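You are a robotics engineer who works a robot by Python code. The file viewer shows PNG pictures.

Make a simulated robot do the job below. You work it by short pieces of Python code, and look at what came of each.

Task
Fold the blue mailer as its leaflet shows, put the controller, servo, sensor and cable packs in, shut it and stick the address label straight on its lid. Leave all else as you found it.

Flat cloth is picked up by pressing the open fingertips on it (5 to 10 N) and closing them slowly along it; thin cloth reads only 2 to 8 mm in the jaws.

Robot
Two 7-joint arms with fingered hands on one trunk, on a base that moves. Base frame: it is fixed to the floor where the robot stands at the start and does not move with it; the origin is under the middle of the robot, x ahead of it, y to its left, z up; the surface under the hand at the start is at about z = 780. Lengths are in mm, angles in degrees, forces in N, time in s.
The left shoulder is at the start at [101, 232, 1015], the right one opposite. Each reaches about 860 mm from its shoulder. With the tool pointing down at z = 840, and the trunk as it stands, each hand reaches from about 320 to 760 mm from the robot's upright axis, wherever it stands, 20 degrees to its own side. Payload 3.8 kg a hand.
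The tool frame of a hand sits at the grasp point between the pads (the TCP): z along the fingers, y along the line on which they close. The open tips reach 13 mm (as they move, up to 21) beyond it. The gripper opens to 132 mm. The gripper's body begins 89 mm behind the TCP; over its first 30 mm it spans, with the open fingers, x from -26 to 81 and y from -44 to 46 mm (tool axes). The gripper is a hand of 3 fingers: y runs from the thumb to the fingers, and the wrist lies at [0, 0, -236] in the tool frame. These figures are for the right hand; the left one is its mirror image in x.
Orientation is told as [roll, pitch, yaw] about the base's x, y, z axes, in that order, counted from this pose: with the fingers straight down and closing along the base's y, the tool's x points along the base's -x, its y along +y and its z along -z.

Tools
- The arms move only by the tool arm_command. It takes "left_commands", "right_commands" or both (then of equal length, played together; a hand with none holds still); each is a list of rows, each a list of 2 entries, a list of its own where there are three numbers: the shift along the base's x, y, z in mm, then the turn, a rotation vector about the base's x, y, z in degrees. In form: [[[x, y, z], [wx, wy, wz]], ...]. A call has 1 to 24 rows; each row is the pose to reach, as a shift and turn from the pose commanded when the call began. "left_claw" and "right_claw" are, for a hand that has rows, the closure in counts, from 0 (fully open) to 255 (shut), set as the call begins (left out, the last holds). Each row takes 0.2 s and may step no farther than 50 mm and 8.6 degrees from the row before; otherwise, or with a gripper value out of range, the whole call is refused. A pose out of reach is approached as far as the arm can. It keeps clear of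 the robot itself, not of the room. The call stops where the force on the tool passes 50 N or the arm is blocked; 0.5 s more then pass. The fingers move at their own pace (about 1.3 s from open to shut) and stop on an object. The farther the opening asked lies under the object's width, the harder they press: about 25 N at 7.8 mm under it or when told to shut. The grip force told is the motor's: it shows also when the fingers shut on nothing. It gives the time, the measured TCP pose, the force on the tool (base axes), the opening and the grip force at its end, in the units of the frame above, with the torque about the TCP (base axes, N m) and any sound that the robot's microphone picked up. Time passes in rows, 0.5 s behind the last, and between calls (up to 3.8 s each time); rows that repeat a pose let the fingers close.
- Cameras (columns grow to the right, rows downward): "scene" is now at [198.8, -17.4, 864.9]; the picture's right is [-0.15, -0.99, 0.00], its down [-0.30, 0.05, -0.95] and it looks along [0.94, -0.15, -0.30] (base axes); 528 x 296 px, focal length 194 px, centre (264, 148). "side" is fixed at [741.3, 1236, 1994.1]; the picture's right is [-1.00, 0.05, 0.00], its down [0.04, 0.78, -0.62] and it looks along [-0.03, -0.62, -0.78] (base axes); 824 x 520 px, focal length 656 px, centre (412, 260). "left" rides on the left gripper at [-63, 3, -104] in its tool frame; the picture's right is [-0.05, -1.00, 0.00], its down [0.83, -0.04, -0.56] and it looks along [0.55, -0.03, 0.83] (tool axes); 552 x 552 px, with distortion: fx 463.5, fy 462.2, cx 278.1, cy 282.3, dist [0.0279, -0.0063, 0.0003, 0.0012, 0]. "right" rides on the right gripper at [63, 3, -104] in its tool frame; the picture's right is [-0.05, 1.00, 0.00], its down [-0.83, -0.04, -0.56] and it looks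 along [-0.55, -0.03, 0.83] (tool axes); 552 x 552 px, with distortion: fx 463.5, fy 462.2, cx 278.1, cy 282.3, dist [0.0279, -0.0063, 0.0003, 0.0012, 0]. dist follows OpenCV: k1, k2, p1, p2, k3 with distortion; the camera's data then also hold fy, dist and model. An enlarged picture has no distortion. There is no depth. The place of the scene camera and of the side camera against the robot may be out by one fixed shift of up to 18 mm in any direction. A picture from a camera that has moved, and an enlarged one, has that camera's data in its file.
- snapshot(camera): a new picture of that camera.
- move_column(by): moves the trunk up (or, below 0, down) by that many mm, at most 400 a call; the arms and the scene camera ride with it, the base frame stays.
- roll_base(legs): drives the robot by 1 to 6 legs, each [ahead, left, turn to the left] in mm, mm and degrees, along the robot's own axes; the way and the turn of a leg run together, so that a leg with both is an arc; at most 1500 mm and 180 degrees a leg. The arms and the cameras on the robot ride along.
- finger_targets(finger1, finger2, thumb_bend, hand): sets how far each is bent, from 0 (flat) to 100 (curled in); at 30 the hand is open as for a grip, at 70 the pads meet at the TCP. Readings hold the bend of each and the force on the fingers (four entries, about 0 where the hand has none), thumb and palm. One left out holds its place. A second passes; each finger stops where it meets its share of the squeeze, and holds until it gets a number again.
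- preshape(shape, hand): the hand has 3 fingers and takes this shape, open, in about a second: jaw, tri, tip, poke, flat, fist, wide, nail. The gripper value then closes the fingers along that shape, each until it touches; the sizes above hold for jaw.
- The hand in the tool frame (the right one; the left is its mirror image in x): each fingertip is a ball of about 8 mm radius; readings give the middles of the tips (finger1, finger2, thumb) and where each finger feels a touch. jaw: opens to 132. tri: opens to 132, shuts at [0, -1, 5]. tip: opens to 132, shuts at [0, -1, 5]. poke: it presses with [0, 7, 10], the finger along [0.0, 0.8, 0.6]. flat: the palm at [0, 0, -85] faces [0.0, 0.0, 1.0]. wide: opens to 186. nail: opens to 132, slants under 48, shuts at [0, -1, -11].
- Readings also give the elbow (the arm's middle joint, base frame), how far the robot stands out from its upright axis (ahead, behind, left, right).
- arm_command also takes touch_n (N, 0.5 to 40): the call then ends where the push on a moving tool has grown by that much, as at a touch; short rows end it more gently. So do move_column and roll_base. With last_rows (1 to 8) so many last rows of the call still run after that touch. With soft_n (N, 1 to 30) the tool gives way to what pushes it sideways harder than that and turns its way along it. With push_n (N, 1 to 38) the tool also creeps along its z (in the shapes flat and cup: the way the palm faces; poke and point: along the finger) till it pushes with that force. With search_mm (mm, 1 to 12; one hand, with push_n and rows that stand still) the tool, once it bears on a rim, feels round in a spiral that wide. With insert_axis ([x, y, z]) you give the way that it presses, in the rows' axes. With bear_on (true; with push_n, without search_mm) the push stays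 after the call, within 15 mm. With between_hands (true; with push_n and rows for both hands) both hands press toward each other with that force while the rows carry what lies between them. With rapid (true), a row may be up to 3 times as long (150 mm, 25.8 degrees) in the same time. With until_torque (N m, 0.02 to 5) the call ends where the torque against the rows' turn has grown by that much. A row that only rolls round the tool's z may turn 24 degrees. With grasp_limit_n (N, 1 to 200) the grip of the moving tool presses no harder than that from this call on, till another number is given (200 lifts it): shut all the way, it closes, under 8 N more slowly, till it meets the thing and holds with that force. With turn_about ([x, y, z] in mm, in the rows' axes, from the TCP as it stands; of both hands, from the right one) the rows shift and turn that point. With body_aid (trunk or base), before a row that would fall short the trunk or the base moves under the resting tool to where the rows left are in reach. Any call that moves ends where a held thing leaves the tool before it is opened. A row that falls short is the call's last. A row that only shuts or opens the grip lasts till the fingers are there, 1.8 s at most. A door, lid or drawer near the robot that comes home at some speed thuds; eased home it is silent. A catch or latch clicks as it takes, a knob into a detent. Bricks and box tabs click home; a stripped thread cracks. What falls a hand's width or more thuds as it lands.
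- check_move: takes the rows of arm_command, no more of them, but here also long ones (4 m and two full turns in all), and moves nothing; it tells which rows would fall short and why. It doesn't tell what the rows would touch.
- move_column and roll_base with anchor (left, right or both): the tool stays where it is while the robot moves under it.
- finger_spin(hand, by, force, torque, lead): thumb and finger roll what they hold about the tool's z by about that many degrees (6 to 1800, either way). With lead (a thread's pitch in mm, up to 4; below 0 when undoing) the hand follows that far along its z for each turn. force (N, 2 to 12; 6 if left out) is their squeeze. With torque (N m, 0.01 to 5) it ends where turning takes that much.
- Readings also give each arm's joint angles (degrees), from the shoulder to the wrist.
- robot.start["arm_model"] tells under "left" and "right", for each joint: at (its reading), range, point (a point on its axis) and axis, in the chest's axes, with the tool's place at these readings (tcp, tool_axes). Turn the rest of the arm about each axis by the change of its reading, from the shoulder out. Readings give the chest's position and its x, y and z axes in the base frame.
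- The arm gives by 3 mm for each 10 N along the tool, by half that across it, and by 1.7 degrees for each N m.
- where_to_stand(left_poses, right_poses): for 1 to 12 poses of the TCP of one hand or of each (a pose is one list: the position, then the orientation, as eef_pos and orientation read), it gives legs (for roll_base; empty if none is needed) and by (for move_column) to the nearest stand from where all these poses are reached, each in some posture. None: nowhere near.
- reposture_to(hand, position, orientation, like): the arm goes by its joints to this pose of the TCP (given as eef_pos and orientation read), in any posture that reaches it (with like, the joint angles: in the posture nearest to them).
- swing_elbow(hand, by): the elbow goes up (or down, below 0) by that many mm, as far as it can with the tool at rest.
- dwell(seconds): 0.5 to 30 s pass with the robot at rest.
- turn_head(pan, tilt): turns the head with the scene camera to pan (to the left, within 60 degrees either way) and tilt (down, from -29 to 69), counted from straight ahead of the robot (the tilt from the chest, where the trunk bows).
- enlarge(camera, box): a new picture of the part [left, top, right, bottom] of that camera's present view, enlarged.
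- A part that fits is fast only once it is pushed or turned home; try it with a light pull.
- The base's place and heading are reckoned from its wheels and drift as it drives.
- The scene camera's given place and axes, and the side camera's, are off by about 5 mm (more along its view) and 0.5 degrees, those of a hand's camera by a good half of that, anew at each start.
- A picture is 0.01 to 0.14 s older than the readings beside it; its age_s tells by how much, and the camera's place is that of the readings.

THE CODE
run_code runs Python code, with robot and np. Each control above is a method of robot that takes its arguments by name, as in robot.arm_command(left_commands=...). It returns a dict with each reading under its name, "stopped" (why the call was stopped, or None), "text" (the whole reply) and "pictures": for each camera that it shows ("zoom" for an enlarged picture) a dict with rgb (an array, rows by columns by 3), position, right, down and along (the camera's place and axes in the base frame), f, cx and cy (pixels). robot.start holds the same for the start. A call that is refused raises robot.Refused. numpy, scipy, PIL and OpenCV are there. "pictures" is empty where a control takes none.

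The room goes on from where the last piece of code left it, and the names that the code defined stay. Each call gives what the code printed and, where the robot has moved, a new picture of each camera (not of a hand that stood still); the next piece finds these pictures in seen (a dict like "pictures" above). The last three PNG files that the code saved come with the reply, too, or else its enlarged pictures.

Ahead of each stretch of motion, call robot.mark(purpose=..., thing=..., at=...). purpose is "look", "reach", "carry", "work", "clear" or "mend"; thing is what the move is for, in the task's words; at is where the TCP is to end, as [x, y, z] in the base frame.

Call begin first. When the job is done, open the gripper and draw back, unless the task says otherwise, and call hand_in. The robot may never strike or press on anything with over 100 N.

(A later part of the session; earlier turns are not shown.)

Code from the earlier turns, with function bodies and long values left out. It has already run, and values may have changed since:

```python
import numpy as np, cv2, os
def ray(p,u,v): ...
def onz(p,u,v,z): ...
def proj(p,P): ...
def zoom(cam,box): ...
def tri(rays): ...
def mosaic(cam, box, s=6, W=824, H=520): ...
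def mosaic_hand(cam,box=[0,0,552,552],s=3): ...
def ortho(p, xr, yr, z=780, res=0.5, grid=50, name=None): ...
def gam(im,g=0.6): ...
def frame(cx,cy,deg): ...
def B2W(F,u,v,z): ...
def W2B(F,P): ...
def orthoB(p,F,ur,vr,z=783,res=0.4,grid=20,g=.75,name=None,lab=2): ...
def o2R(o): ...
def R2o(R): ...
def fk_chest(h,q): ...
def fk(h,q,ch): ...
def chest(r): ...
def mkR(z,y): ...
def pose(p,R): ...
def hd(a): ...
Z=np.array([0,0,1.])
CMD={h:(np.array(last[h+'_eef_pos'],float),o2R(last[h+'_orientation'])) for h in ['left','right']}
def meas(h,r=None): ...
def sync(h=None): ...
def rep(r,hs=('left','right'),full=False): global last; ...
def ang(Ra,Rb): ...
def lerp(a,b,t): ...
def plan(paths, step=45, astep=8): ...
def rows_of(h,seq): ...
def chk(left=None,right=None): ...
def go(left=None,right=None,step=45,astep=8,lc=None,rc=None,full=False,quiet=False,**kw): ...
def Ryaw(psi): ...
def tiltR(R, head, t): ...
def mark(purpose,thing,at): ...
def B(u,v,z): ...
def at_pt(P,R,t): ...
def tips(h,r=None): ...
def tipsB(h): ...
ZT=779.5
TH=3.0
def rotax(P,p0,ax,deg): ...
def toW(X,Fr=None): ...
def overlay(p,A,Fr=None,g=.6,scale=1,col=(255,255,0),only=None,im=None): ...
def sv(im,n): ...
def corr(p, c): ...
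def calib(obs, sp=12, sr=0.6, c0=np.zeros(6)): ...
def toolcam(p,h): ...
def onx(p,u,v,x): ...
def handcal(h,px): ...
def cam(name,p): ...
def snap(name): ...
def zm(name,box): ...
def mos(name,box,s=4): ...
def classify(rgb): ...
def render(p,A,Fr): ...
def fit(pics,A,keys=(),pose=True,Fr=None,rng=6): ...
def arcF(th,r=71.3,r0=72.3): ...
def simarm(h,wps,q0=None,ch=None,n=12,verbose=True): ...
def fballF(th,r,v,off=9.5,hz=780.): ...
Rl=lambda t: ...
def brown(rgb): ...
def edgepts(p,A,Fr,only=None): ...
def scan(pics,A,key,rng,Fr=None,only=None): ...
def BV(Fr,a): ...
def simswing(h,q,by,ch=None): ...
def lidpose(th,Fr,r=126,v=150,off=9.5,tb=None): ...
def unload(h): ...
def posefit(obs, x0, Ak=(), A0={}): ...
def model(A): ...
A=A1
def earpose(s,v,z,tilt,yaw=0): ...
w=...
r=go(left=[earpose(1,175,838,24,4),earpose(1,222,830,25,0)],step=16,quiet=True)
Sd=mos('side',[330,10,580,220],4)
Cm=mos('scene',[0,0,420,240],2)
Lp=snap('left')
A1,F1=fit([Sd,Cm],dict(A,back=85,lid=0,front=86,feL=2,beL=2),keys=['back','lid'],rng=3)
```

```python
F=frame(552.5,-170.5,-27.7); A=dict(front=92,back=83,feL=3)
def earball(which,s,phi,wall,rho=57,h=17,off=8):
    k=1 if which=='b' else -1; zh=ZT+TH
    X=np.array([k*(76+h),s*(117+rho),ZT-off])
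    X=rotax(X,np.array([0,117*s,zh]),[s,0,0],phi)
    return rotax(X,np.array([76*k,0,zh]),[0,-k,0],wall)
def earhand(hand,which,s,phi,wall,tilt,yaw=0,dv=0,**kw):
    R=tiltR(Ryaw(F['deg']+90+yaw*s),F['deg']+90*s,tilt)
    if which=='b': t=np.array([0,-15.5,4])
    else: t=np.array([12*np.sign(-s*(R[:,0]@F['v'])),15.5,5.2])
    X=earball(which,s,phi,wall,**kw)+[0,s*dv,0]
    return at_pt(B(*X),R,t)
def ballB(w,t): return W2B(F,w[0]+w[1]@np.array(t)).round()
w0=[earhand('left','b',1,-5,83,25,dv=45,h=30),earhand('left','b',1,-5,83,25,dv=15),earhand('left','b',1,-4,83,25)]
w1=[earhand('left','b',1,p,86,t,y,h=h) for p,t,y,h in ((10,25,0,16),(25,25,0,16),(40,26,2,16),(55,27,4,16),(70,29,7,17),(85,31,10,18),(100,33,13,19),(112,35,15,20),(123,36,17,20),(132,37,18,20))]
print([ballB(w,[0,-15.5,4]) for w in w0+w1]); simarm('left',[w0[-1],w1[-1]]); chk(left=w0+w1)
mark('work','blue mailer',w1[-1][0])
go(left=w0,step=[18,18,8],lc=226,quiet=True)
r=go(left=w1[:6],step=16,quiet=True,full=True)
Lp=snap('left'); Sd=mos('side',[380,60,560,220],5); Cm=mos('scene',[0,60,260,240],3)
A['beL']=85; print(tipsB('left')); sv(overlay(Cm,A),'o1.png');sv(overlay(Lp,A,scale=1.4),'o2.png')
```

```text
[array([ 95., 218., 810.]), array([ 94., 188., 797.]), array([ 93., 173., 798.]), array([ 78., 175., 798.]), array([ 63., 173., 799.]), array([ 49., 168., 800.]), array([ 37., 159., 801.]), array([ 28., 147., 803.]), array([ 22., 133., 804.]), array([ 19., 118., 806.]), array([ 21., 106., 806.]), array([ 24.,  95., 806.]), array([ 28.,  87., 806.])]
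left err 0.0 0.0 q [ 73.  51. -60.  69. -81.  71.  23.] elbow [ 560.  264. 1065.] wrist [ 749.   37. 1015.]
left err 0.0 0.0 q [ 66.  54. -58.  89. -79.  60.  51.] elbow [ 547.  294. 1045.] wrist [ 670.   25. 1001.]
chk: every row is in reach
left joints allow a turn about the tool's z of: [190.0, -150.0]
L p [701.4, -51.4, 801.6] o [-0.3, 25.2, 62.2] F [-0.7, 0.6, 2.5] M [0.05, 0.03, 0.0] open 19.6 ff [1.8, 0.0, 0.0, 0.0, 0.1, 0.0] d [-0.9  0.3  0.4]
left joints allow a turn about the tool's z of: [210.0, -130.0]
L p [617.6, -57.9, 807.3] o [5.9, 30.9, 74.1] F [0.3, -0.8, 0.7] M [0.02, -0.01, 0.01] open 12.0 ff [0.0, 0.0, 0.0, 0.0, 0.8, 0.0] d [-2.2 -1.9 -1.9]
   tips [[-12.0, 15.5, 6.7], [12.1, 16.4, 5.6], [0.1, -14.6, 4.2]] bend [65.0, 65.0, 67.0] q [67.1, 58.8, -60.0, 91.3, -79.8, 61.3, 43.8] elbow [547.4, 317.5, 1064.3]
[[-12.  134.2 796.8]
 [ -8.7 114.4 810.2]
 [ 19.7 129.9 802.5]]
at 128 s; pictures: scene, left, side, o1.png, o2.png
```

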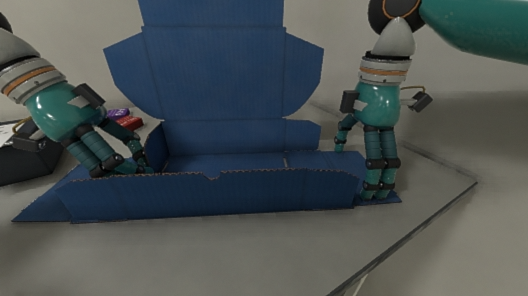

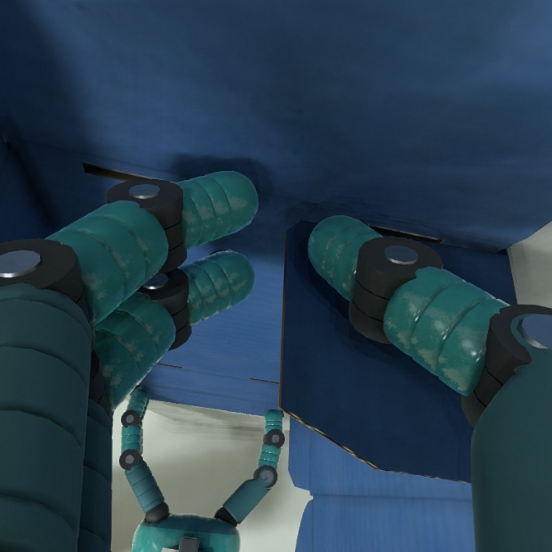

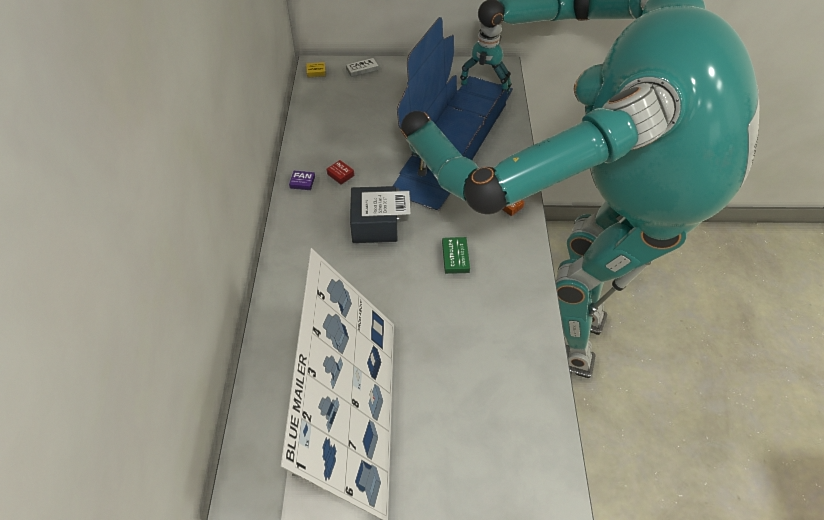

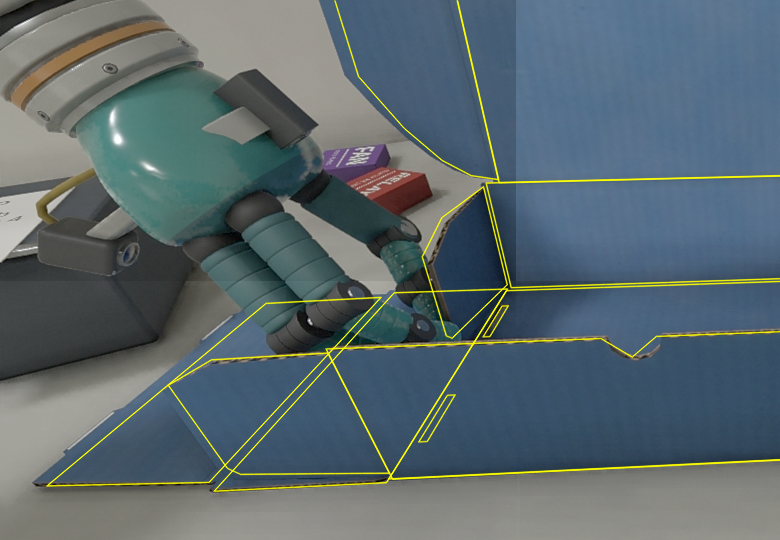

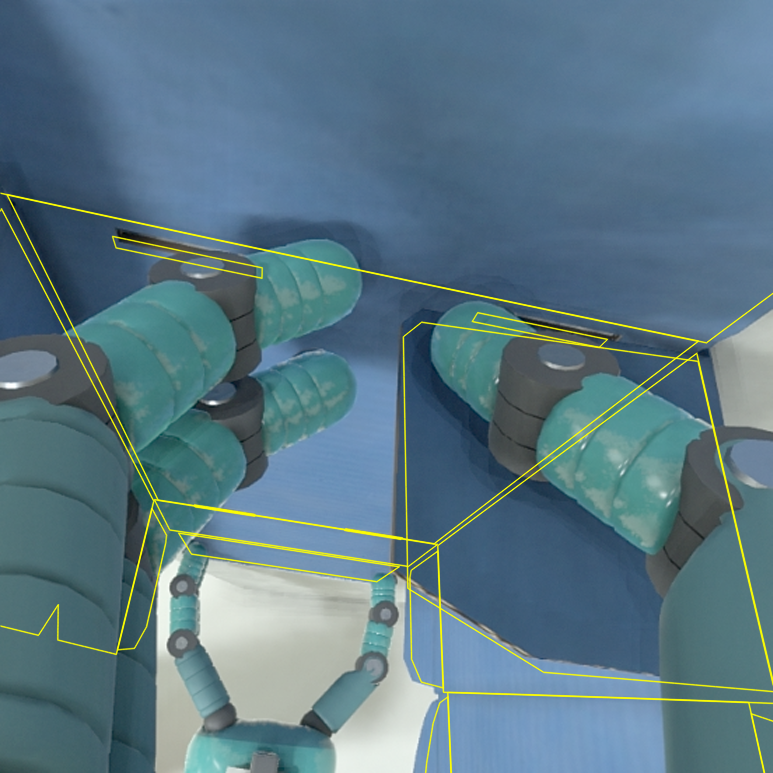

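```python
r=go(left=w1[6:]+[w1[-1]],step=16,quiet=True); print(tipsB('left'))
Lp=snap('left'); Cm=mos('scene',[0,60,260,240],3); Sd=mos('side',[380,60,560,220],5)
A1=dict(A,back=84); scan([Sd,Cm,Lp],A1,'beL',(110,150),only=['beL'])
sv(overlay(Lp,dict(A1,beL=133),scale=1.2),'o3.png')
Rq=tiltR(Ryaw(F['deg']+90),F['deg']+90,27)
w2=[earhand('left','b',1,112,86,35,15,h=21),earhand('left','b',1,88,86,31,10,h=22),(B(-5,160,812),Rq),(B(-25,205,812),Rq)]
mark('clear','blue mailer',w2[-1][0])
r=go(left=w2,step=24,quiet=True)
Lp=snap('left'); Cm=mos('scene',[0,60,260,240],3); Sd=mos('side',[380,60,560,220],5)
A['beL']=scan([Sd,Cm,Lp],A,'beL',(70,120),only=['beL']); A['front']=scan([Sd,Cm],A,'front',(75,110),only=['front','feR'])
sv(overlay(Cm,A),'o1.png');sv(overlay(Lp,A,scale=1.4),'o2.png')
```

```text
left joints allow a turn about the tool's z of: [220.0, -190.0]
L p [603.3, -101.4, 810.8] o [12.8, 35.0, 84.5] F [-0.3, 0.1, 0.5] M [-0.02, -0.01, -0.02] open 15.1 ff [0.0, 0.0, 0.1, 0.1, 0.9, 0.0] d [-0.6 -0.6 -1.2]
[[ -5.6  86.  801.4]
 [  1.   68.1 816.2]
 [ 28.3  86.2 804.7]]
beL [(np.float64(110.0), 5, 3), (np.float64(135.0), 90, 0), (np.float64(110.0), 0, 0)]
left joints allow a turn about the tool's z of: [200.0, -140.0]
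L p [623.2, 20.4, 810.1] o [-0.2, 27.5, 62.4] F [0.1, 0.0, -0.1] M [0.01, -0.02, 0.0] open 14.0 ff [0.0, 0.0, 0.0, 0.0, 0.1, 0.0] d [-2.5 -2.2 -1.9]
beL [(np.float64(118.0), 45, 0), (np.float64(88.0), 207, 0), (np.float64(70.0), 0, 0)]
front [(np.float64(93.0), 498, 29), (np.float64(92.0), 372, 9)]
at 132 s; pictures: scene, left, side, o3.png, o1.png, o2.png
```

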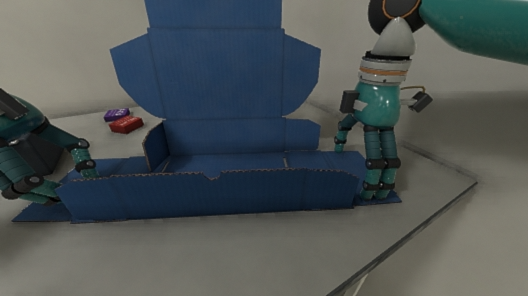

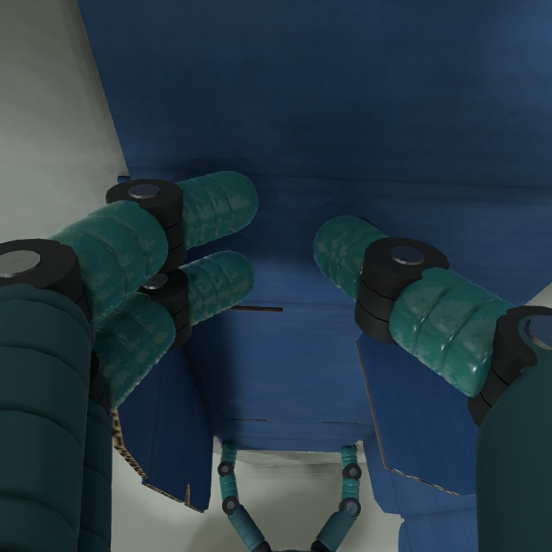

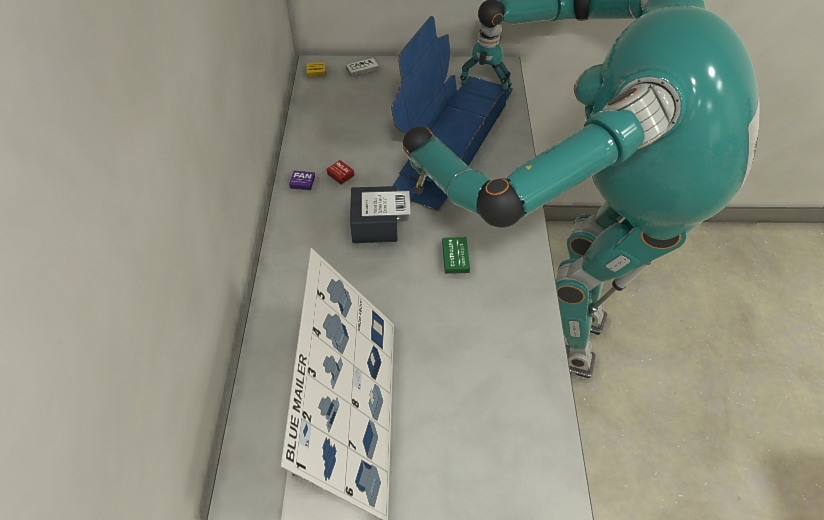

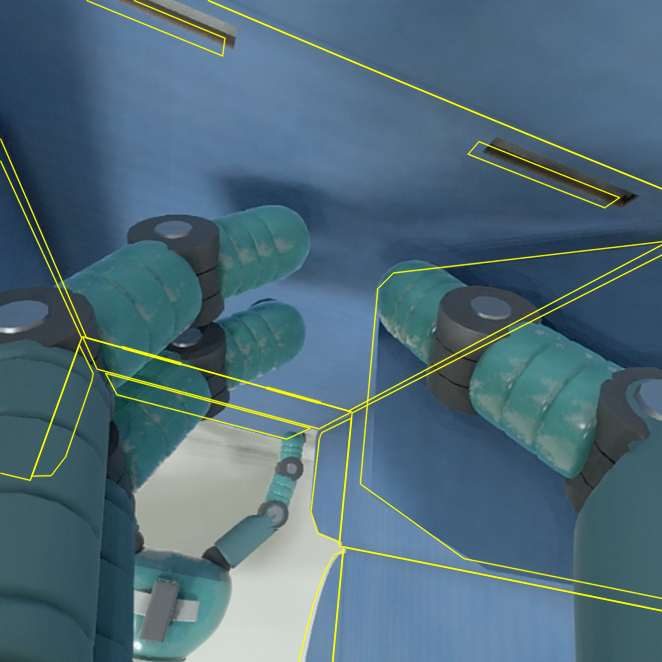

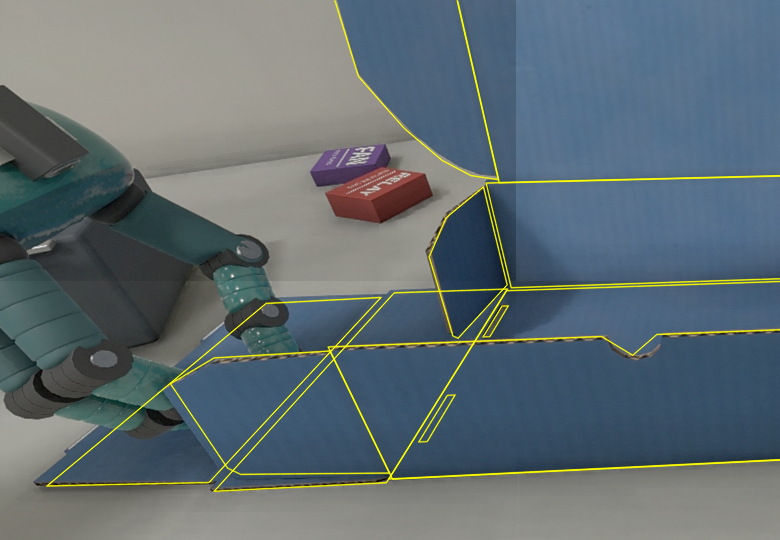

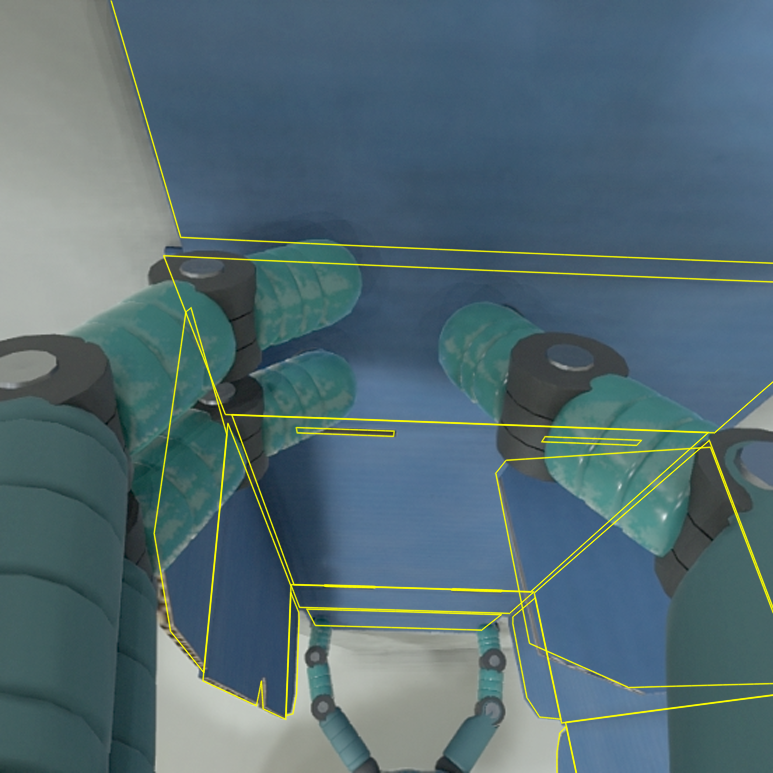

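```python
A.update(beL=88,front=92)
w0=[earhand('left','f',1,-8,92,25,dv=42,h=28,rho=54),earhand('left','f',1,-6,92,25,dv=14,h=24,rho=54),earhand('left','f',1,-4,92,25,h=23,rho=54)]
w1=[earhand('left','f',1,p,92,t,-y,h=h,rho=54) for p,t,y,h in ((10,25,0,23),(25,25,0,23),(40,25,2,23),(55,26,4,23),(70,28,6,24),(85,30,8,25),(100,32,10,26),(113,34,11,27),(126,35,12,27),(137,36,12,27))]
print([ballB(w,[12,15.5,5.2]) for w in w0+w1],ballB(w1[-1],[-12,15.5,5.2]),ballB(w1[-1],[0,-15.5,4])); chk(left=w0+w1)
mark('work','blue mailer',w1[-1][0])
r=go(left=w0+w1[:5],step=[22,18,8]+[16]*5,quiet=True); print(tipsB('left'))
Lp=snap('left'); Cm=mos('scene',[0,60,260,240],3)
A['feL']=70; sv(overlay(Cm,A),'o1.png');sv(overlay(Lp,A,scale=1.4),'o2.png')
```

```text
[array([-93., 211., 811.]), array([-92., 184., 807.]), array([-90., 170., 806.]), array([-77., 172., 806.]), array([-62., 171., 805.]), array([-49., 165., 805.]), array([-37., 157., 804.]), array([-28., 146., 805.]), array([-22., 133., 806.]), array([-20., 118., 807.]), array([-21., 106., 808.]), array([-25.,  94., 808.]), array([-30.,  85., 808.])] [-25. 104. 794.] [  3.  90. 806.]
chk: every row is in reach
left joints allow a turn about the tool's z of: [200.0, -140.0]
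L p [612.1, -25.0, 802.8] o [-3.0, 28.0, 55.6] F [-1.6, 4.6, -0.4] M [0.08, 0.02, -0.01] open 14.8 ff [3.1, 1.3, 0.0, 0.0, 0.0, 0.1] d [-3.3  0.8 -1.8]
[[-31.  166.1 792. ]
 [-32.4 144.8 802.8]
 [  1.2 152.9 800. ]]
at 135 s; pictures: scene, left, side, o1.png, o2.png
```

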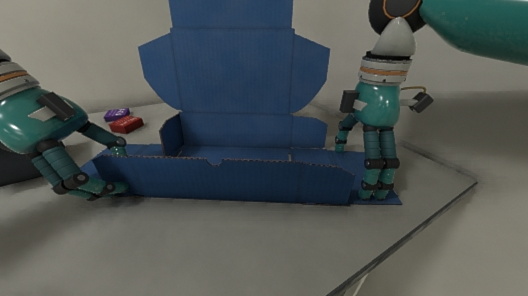

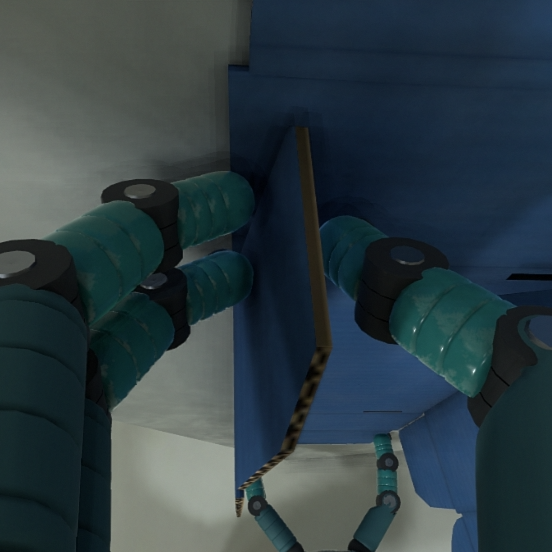

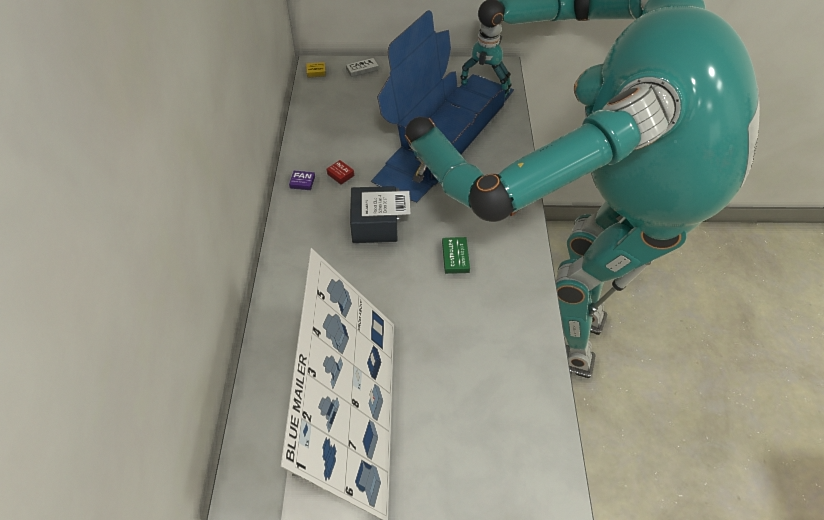

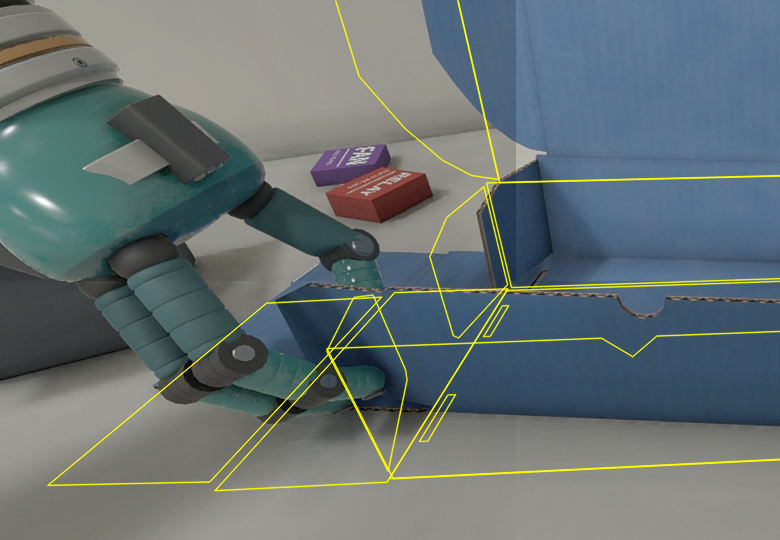

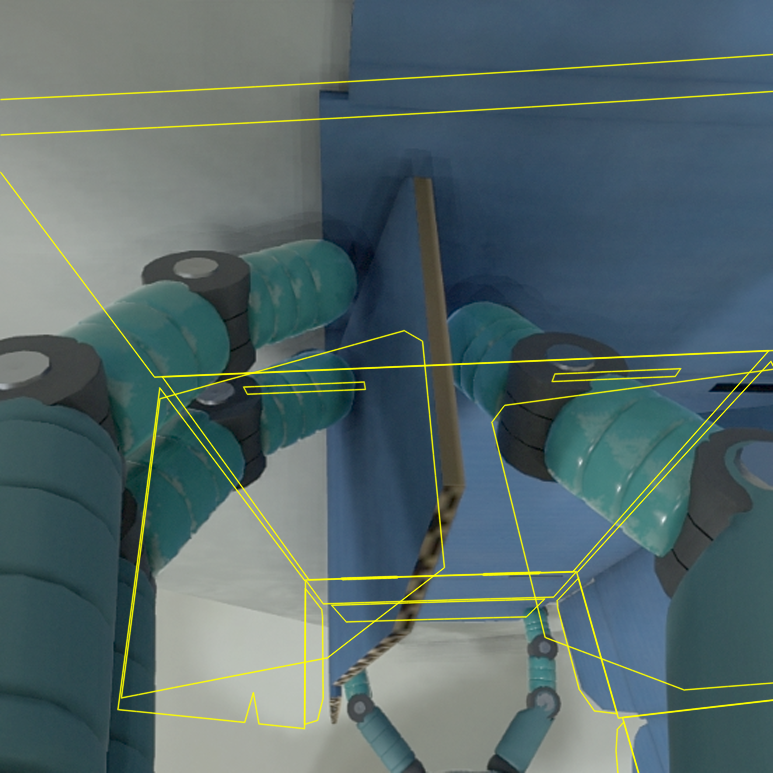

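```python
Sd=mos('side',[330,0,580,220],4); Cm=mos('scene',[0,0,420,240],2)
A.update(feL=20,front=100)
A1,F1=fit([Sd,Cm],A,keys=['back'],Fr=frame(575,-185,-35),rng=6)
F=F1; print(tipsB('left'),tipsB('right'))
p,R=CMD['left']
mark('mend','blue mailer',p-14*F['u']+8*F['v']+6*Z)
r=go(left=[(p-9*F['u']+4*F['v']+3*Z,R),(p-15*F['u']+14*F['v']+6*Z,R)],step=8)
Sd=mos('side',[330,0,580,220],4); Cm=mos('scene',[0,0,420,240],2); Lp=snap('left')
A1,F1=fit([Sd,Cm],dict(A1,feL=5,front=93),keys=['back'],Fr=F,rng=2); F=F1; A=A1
A['front']=scan([Sd,Cm],A,'front',(80,115),only=['front','feR']); A['feL']=scan([Cm,Lp],A,'feL',(-10,40),only=['feL'])
sv(np.hstack([overlay(Lp,A)[-480:],overlay(Cm,A)]),'o1.png'); sv(overlay(Sd,A),'o2.png')
```

```text
F [ 573.1 -190.6] -34.5 {'back': np.float64(81.1)}
[[-78.8 166.2 792. ]
 [-77.8 144.8 802.8]
 [-45.3 156.9 800. ]] [[ -62.5 -241.3  789.5]
 [ -64.2 -217.2  791.2]
 [  65.8 -217.5  789.3]]
left joints allow a turn about the tool's z of: [200.0, -140.0]
L p [608.5, -5.4, 808.3] o [-3.3, 28.4, 55.5] F [-0.6, 0.3, 0.1] M [-0.01, 0.02, 0.01] open 14.0 ff [0.0, 0.0, 0.0, 0.0, 0.0, 0.0] d [-2.5  0.4 -2.3]
R p [450.0, -376.6, 794.6] o [0.5, -0.1, 61.2] F [0.8, -2.5, 30.5] M [0.49, 0.76, -0.53] open 113.8 ff [6.0, 14.7, 0.0, 0.0, 10.2, 0.1] d [ 1.6  0.  10.6]
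F [ 572.9 -189.6] -34.58 {'back': np.float64(81.1)}
front [(np.float64(93.0), 115, 2), (np.float64(93.0), 2, 0)]
feL [(np.float64(35.0), 0, 0), (np.float64(4.0), 245, 20)]
at 136 s; pictures: scene, left, side, o1.png, o2.png
```

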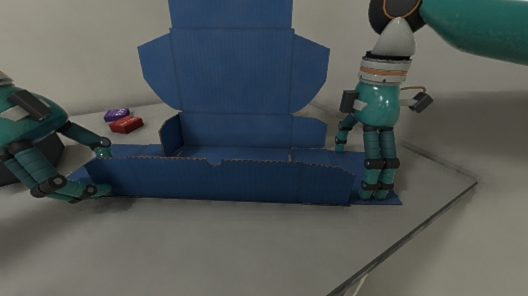

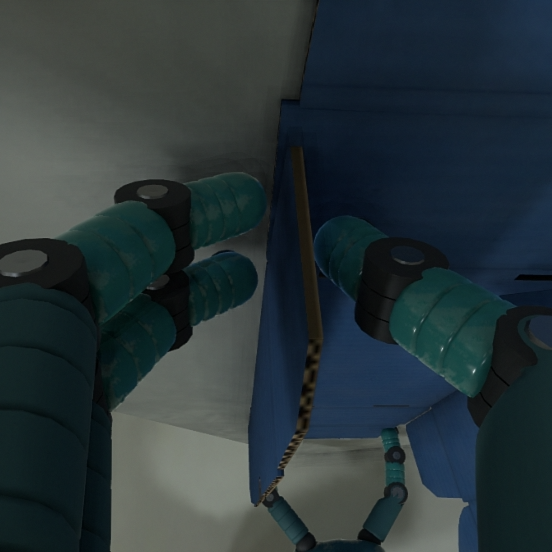

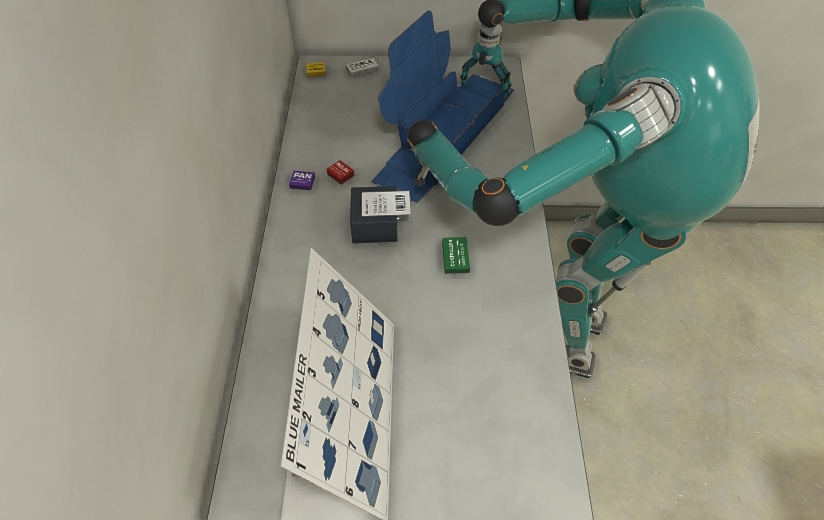

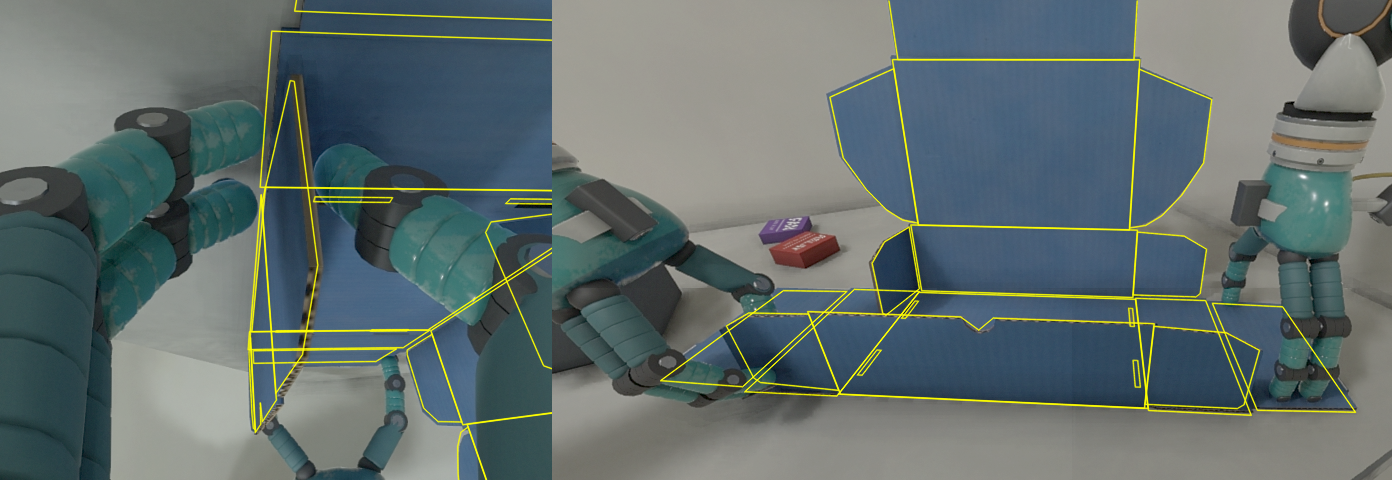

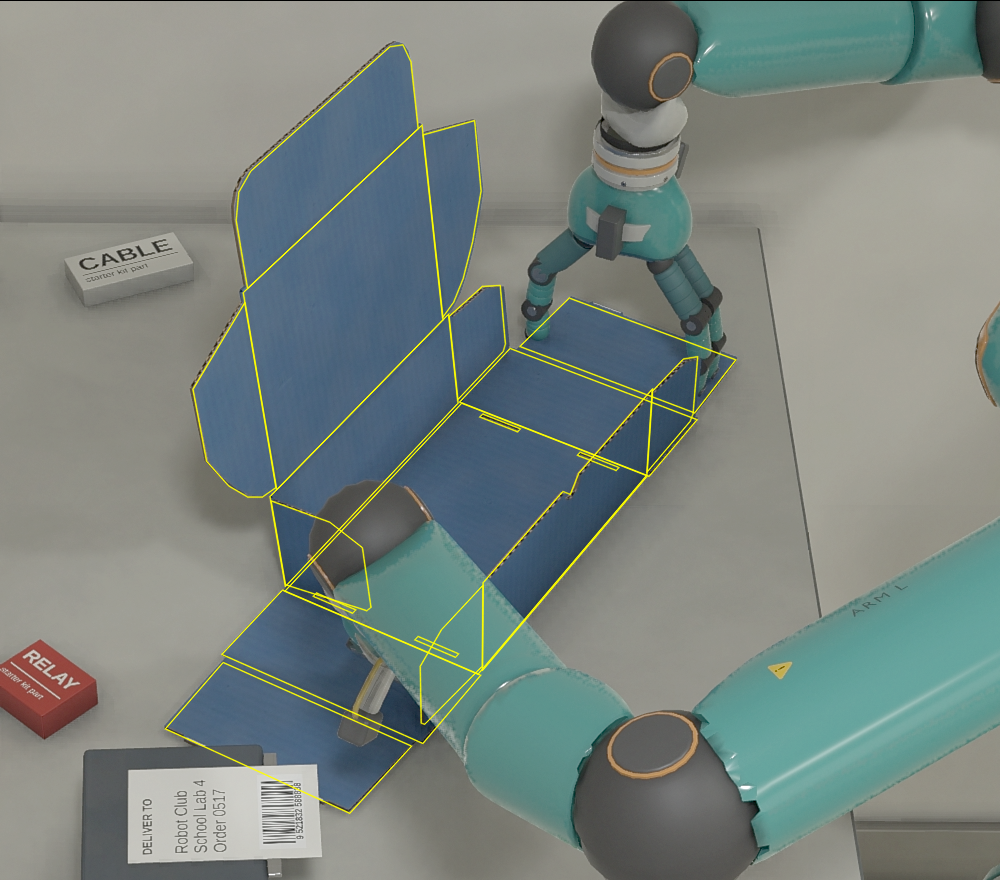

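```python
RH=Ryaw(F['deg']+90); unload('right')
w=[(B(0,-226,830),Ryaw(60)),(B(-15,-190,880),RH),(B(-60,-90,892),RH),(B(-74,-32,884),RH),(B(-74,-30,858),RH)]
chk(right=w)
mark('reach','blue mailer',B(-75,-30,832))
go(right=w[:1],step=20,quiet=True)
r=go(right=w[1:],step=[35,45,35,16],rc=170,quiet=True); sync('right')
sv(overlay(snap('right'),A,scale=1.2),'o1.png')
r=go(right=[(B(-75,-30,832),RH)],step=10,rc=205,quiet=True)
r=go(right=[CMD['right']]*2,rc=255,grasp_limit_n=24,quiet=True)
mark('work','blue mailer',B(-82,-30,828))
r=go(right=[(B(-76,-30,829),RH),(B(-82,-30,828),RH)],step=3,full=True)
Sd=mos('side',[330,0,580,220],4); Cm=mos('scene',[0,0,420,240],2)
A1,F1=fit([Sd,Cm],dict(A,front=86),keys=['back'],rng=2); F=F1; A=A1
A['front']=scan([Sd,Cm],A,'front',(70,100),only=['front','feR'])
sv(overlay(Cm,A),'o2.png')
```

```text
chk: every row is in reach
STOPPED: stopped in row 3 (right hand): the held thing left the tool; the commanded pose is now the measured one
right joints allow a turn about the tool's z of: [300.0, -50.0] | stopped in row 3 (right hand): the held thing left the tool; the commanded pose is now the measured one
R p [445.3, -378.6, 812.5] o [-0.6, 0.3, 61.3] F [0.9, 0.4, 0.0] M [-0.02, 0.04, -0.06] open 110.0 ff [0.0, 0.1, 0.1, 0.0, 0.1, 0.0] d [0. 0. 0.]
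right joints allow a turn about the tool's z of: [270.0, -80.0]
R p [497.5, -171.7, 857.3] o [0.1, -0.2, 55.5] F [-0.2, 0.1, 0.4] M [0.0, -0.02, 0.01] open 42.9 ff [0.0, 0.1, 0.0, 0.1, 0.1, 0.0] d [ 2.6  0.6 -0.7]
right joints allow a turn about the tool's z of: [270.0, -80.0]
R p [493.1, -170.2, 831.8] o [0.1, -0.2, 55.4] F [0.2, 0.8, -0.5] M [-0.02, -0.01, 0.0] open 26.5 ff [0.1, 0.0, 0.0, 0.0, 0.1, 0.0] d [-1.   1.6 -0.2]
right joints allow a turn about the tool's z of: [270.0, -80.0]
R p [492.8, -170.0, 831.7] o [0.1, -0.1, 55.5] F [0.0, 0.5, -0.2] M [0.01, -0.02, -0.01] open 0.1 ff [11.6, 11.8, 0.0, 0.0, 23.2, 0.1] d [-1.3  1.8 -0.3]
right joints allow a turn about the tool's z of: [270.0, -80.0]
L p [611.5, -6.5, 811.4] o [-3.1, 28.2, 55.6] F [0.3, 1.2, -0.3] M [-0.03, 0.01, 0.0] open 15.0 ff [0.0, 0.2, 0.1, 0.0, 0.1, 0.0] d [ 0.5 -0.7  0.8]
   tips [[-13.3, 14.9, 5.1], [12.4, 16.6, 5.3], [0.2, -16.2, 4.1]] bend [66.0, 65.0, 66.0] q [62.8, 66.1, -57.1, 98.7, -81.2, 62.7, 28.5] elbow [534.3, 355.6, 1074.5]
R p [486.3, -167.6, 829.5] o [0.0, -0.2, 55.4] F [1.7, -0.1, 4.0] M [-0.08, -0.06, 0.02] open 0.2 ff [11.8, 12.3, 0.0, 0.0, 26.4, 0.0] d [-2.   0.2  1.5]
   tips [[11.7, 7.0, 4.4], [-12.1, 6.8, 4.8], [-0.2, -5.8, 2.7]] bend [70.0, 70.0, 72.0] q [81.0, 32.5, -65.4, 101.2, 71.6, -94.1, -87.8] elbow [305.1, -403.4, 1053.1]
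F [ 572.1 -189.6] -34.58 {'back': np.float64(80.9)}
front [(np.float64(80.0), 206, 2), (np.float64(80.0), 80, 0)]
at 144 s; pictures: scene, right, side, o1.png, o2.png
```

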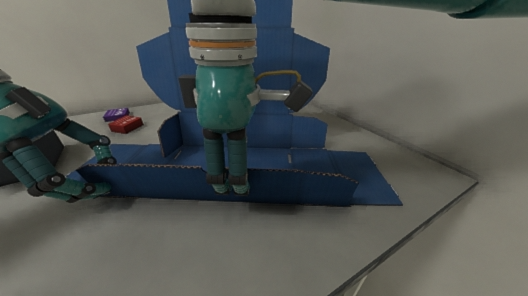

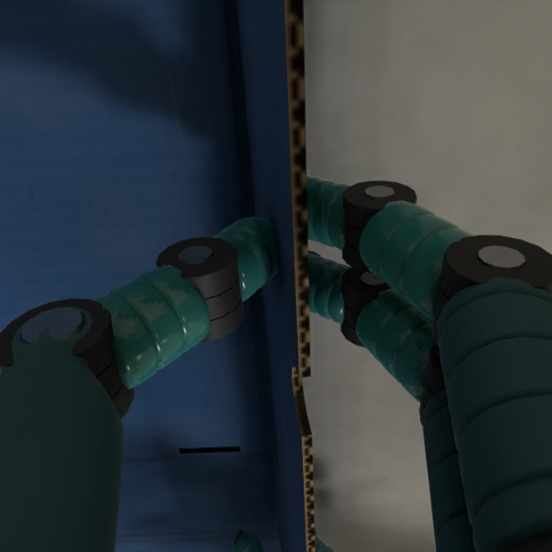

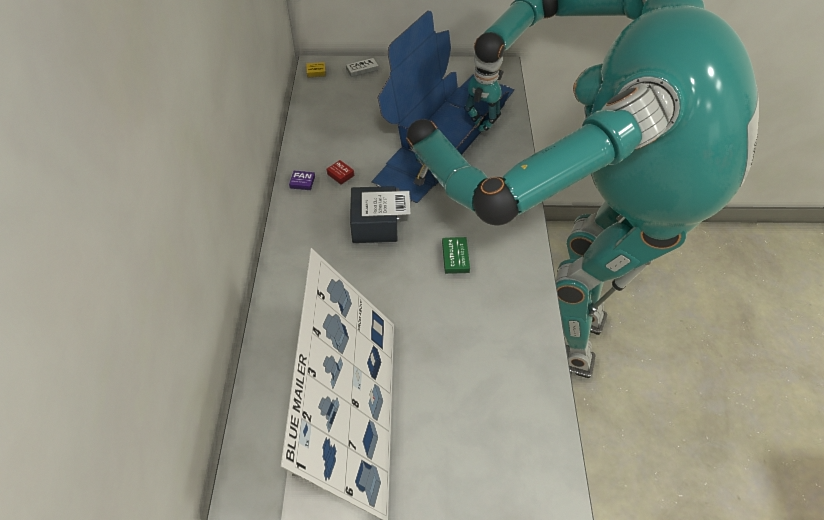

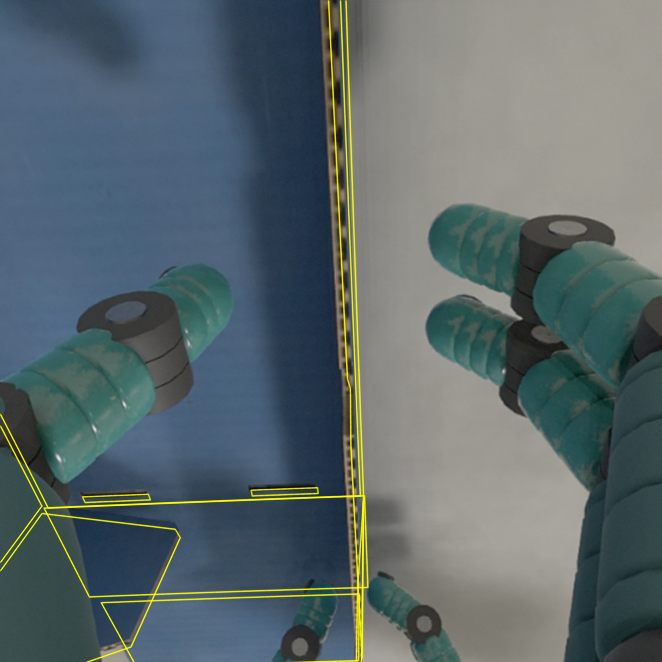

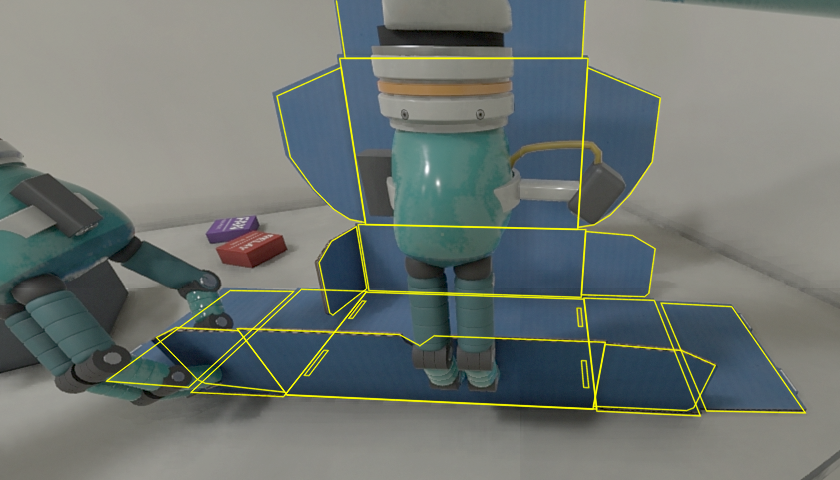

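```python
p,R=CMD['right']
go(right=[(p-2.5*Z+2*F['u'],R)],quiet=True)
Wl=83
w0=[earhand('left','f',1,-3,Wl,24,h=25,rho=56)]
w1=[earhand('left','f',1,p,Wl,t,-y,h=h,rho=55) for p,t,y,h in ((10,24,0,24),(25,25,0,23),(40,25,2,22),(55,26,4,21),(70,28,6,21),(85,30,8,22),(100,32,10,23),(113,34,11,24),(126,35,12,25),(137,36,12,26))]
print([ballB(w,[12,15.5,5.2]) for w in w0+w1],ballB(w1[4],[-12,15.5,5.2]))
mark('work','blue mailer',w1[-1][0])
r=go(left=w0+w1[:4],step=[8]+[14]*4); print(tipsB('left'))
Lp=snap('left'); Cm=mos('scene',[0,60,260,240],3)
A.update(feL=55,front=Wl); sv(overlay(Cm,A),'o1.png');sv(overlay(Lp,A,scale=1.4),'o2.png')
```

```text
right joints allow a turn about the tool's z of: [270.0, -80.0]
R p [486.6, -167.8, 829.1] o [-0.1, -0.3, 55.5] F [-0.1, 1.3, 8.0] M [0.03, -0.03, 0.02] open 0.2 ff [12.8, 13.0, 0.0, 0.0, 26.5, 0.0] d [-3.4  1.1  3.6]
[array([-93., 172., 806.]), array([-80., 173., 806.]), array([-66., 171., 807.]), array([-52., 166., 808.]), array([-40., 158., 808.]), array([-31., 146., 809.]), array([-25., 133., 811.]), array([-23., 118., 812.]), array([-24., 106., 813.]), array([-28.,  94., 814.]), array([-34.,  84., 814.])] [-28. 167. 798.]
left joints allow a turn about the tool's z of: [190.0, -150.0]
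L p [646.0, -35.4, 809.2] o [-2.2, 26.3, 50.9] F [0.2, 0.1, -1.1] M [0.02, -0.02, -0.02] open 14.2 ff [0.0, 0.9, 0.0, 0.0, 0.0, 0.1] d [-2.8  1.1  1.2]
R p [486.9, -167.2, 829.1] o [0.0, -0.3, 55.4] F [0.4, 1.3, 6.9] M [-0.01, 0.01, -0.05] open 0.2 ff [13.0, 12.0, 0.0, 0.1, 26.3, 0.0] d [-3.1  1.7  3.6]
[[-40.6 179.4 798.2]
 [-43.  157.2 809.8]
 [-10.6 165.9 806.2]]
at 147 s; pictures: scene, left, side, o1.png, o2.png
```

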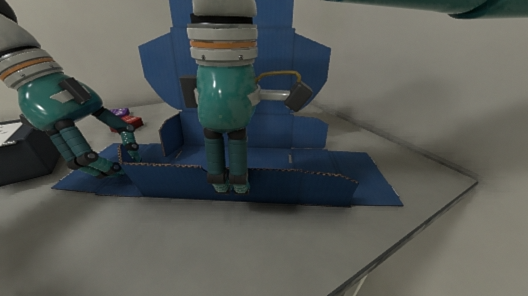

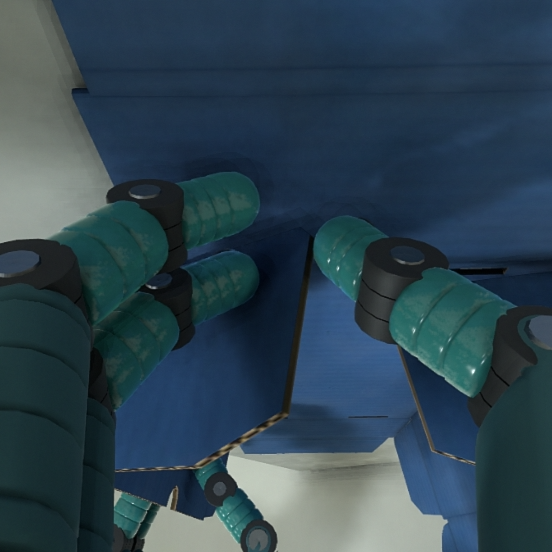

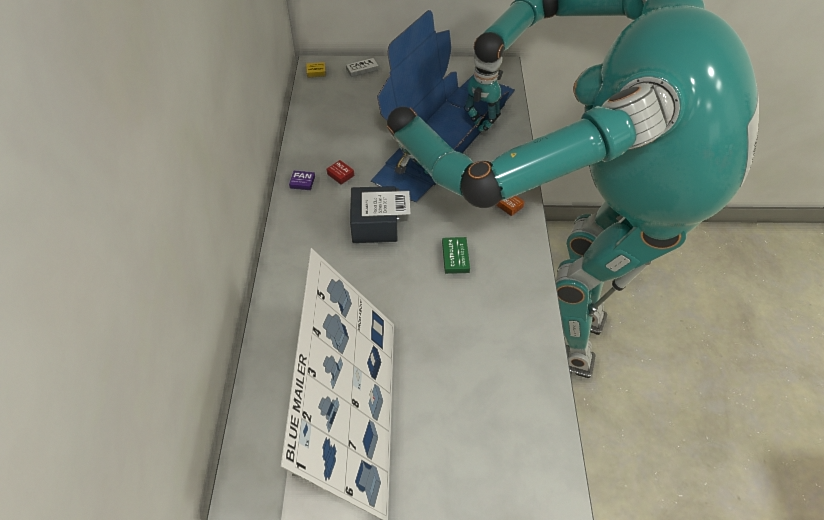

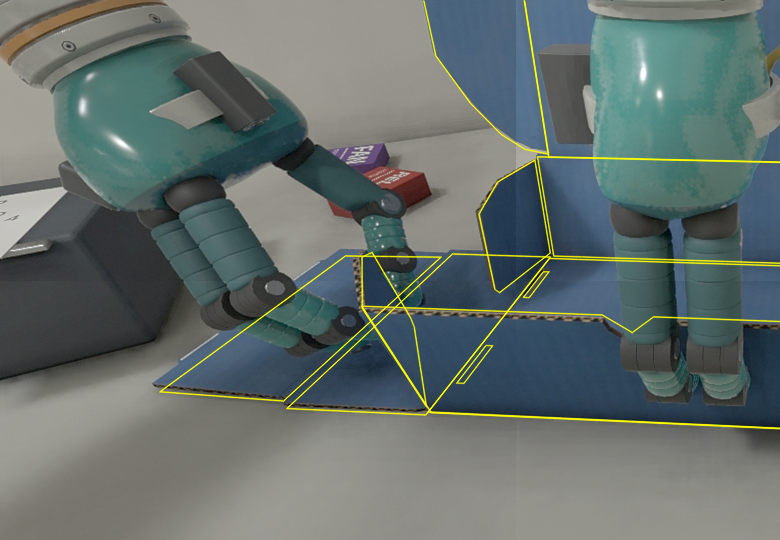

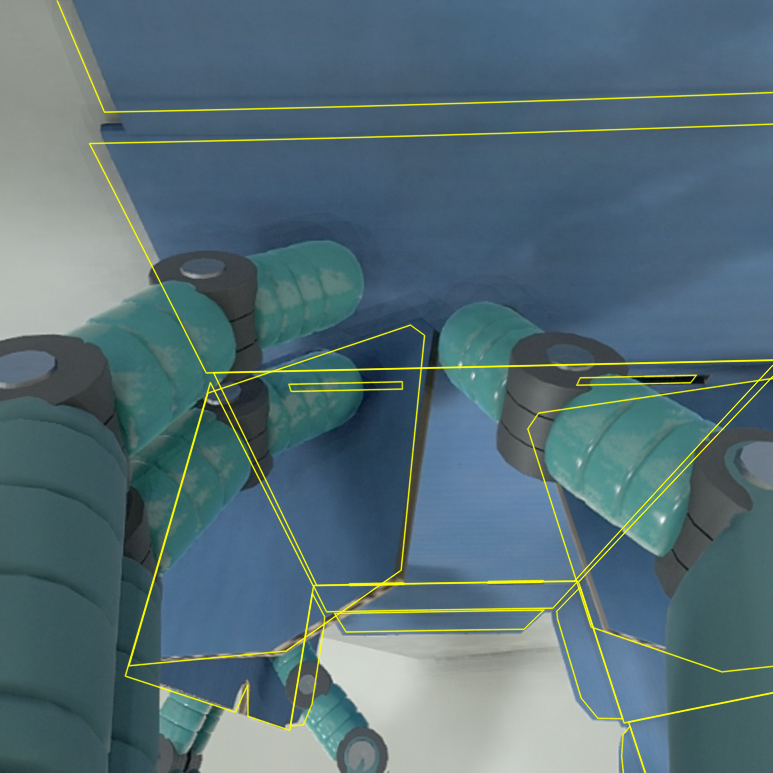

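```python
r=go(left=w1[4:]+[w1[-1]],step=14); print(tipsB('left'))
Lp=snap('left'); Cm=mos('scene',[0,60,260,240],3); Sd=mos('side',[360,60,540,220],5)
scan([Sd,Cm,Lp],A,'feL',(110,155),only=['feL']); sv(overlay(Cm,dict(A,feL=137)),'o3.png')
Rq=tiltR(Ryaw(F['deg']+95),F['deg']+90,30)
w2=[earhand('left','f',1,112,Wl,34,-11,h=25,rho=55),earhand('left','f',1,88,Wl,31,-6,h=26,rho=55),(B(-10,175,822),Rq)]
mark('clear','blue mailer',w2[-1][0])
r=go(left=w2,step=22,quiet=True)
Lp=snap('left'); Cm=mos('scene',[0,60,260,240],3); Sd=mos('side',[360,60,540,220],5)
A['feL']=scan([Sd,Cm,Lp],A,'feL',(70,120),only=['feL']);A['beL']=scan([Sd,Cm,Lp],A,'beL',(70,120),only=['beL'])
sv(overlay(Cm,A),'o1.png');sv(overlay(Lp,A,scale=1.4),'o2.png')
```

```text
left joints allow a turn about the tool's z of: [180.0, -160.0]
L p [612.6, -102.9, 816.7] o [-9.0, 35.3, 40.5] F [1.4, 1.9, -0.3] M [-0.02, 0.01, -0.06] open 14.6 ff [0.0, 1.8, 0.1, 0.1, 0.4, 0.0] d [ 0.4 -0.1  3.6]
R p [486.6, -167.0, 829.0] o [0.0, -0.3, 55.4] F [-1.1, 0.0, 7.4] M [0.0, -0.01, -0.03] open 0.1 ff [13.1, 12.1, 0.2, 0.0, 25.8, 0.1] d [-3.4  1.9  3.5]
[[-2.770e+01  1.043e+02  8.030e+02]
 [-3.210e+01  8.420e+01  8.179e+02]
 [ 4.000e-01  8.890e+01  8.155e+02]]
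feL [(np.float64(144.0), 86, 0), (np.float64(145.0), 133, 46), (np.float64(115.0), 14, 13)]
left joints allow a turn about the tool's z of: [190.0, -150.0]
L p [664.1, -40.8, 822.5] o [2.8, 30.6, 61.3] F [-0.1, -0.1, 0.2] M [-0.03, -0.03, 0.06] open 15.4 ff [0.0, 0.0, 0.0, 0.0, 0.1, 0.0] d [ 0.9 -0.9  0.5]
feL [(np.float64(94.0), 28, 0), (np.float64(92.0), 113, 71), (np.float64(70.0), 0, 0)]
beL [(np.float64(70.0), 0, 0), (np.float64(88.0), 122, 0), (np.float64(70.0), 0, 0)]
at 151 s; pictures: scene, left, side, o3.png, o1.png, o2.png
```

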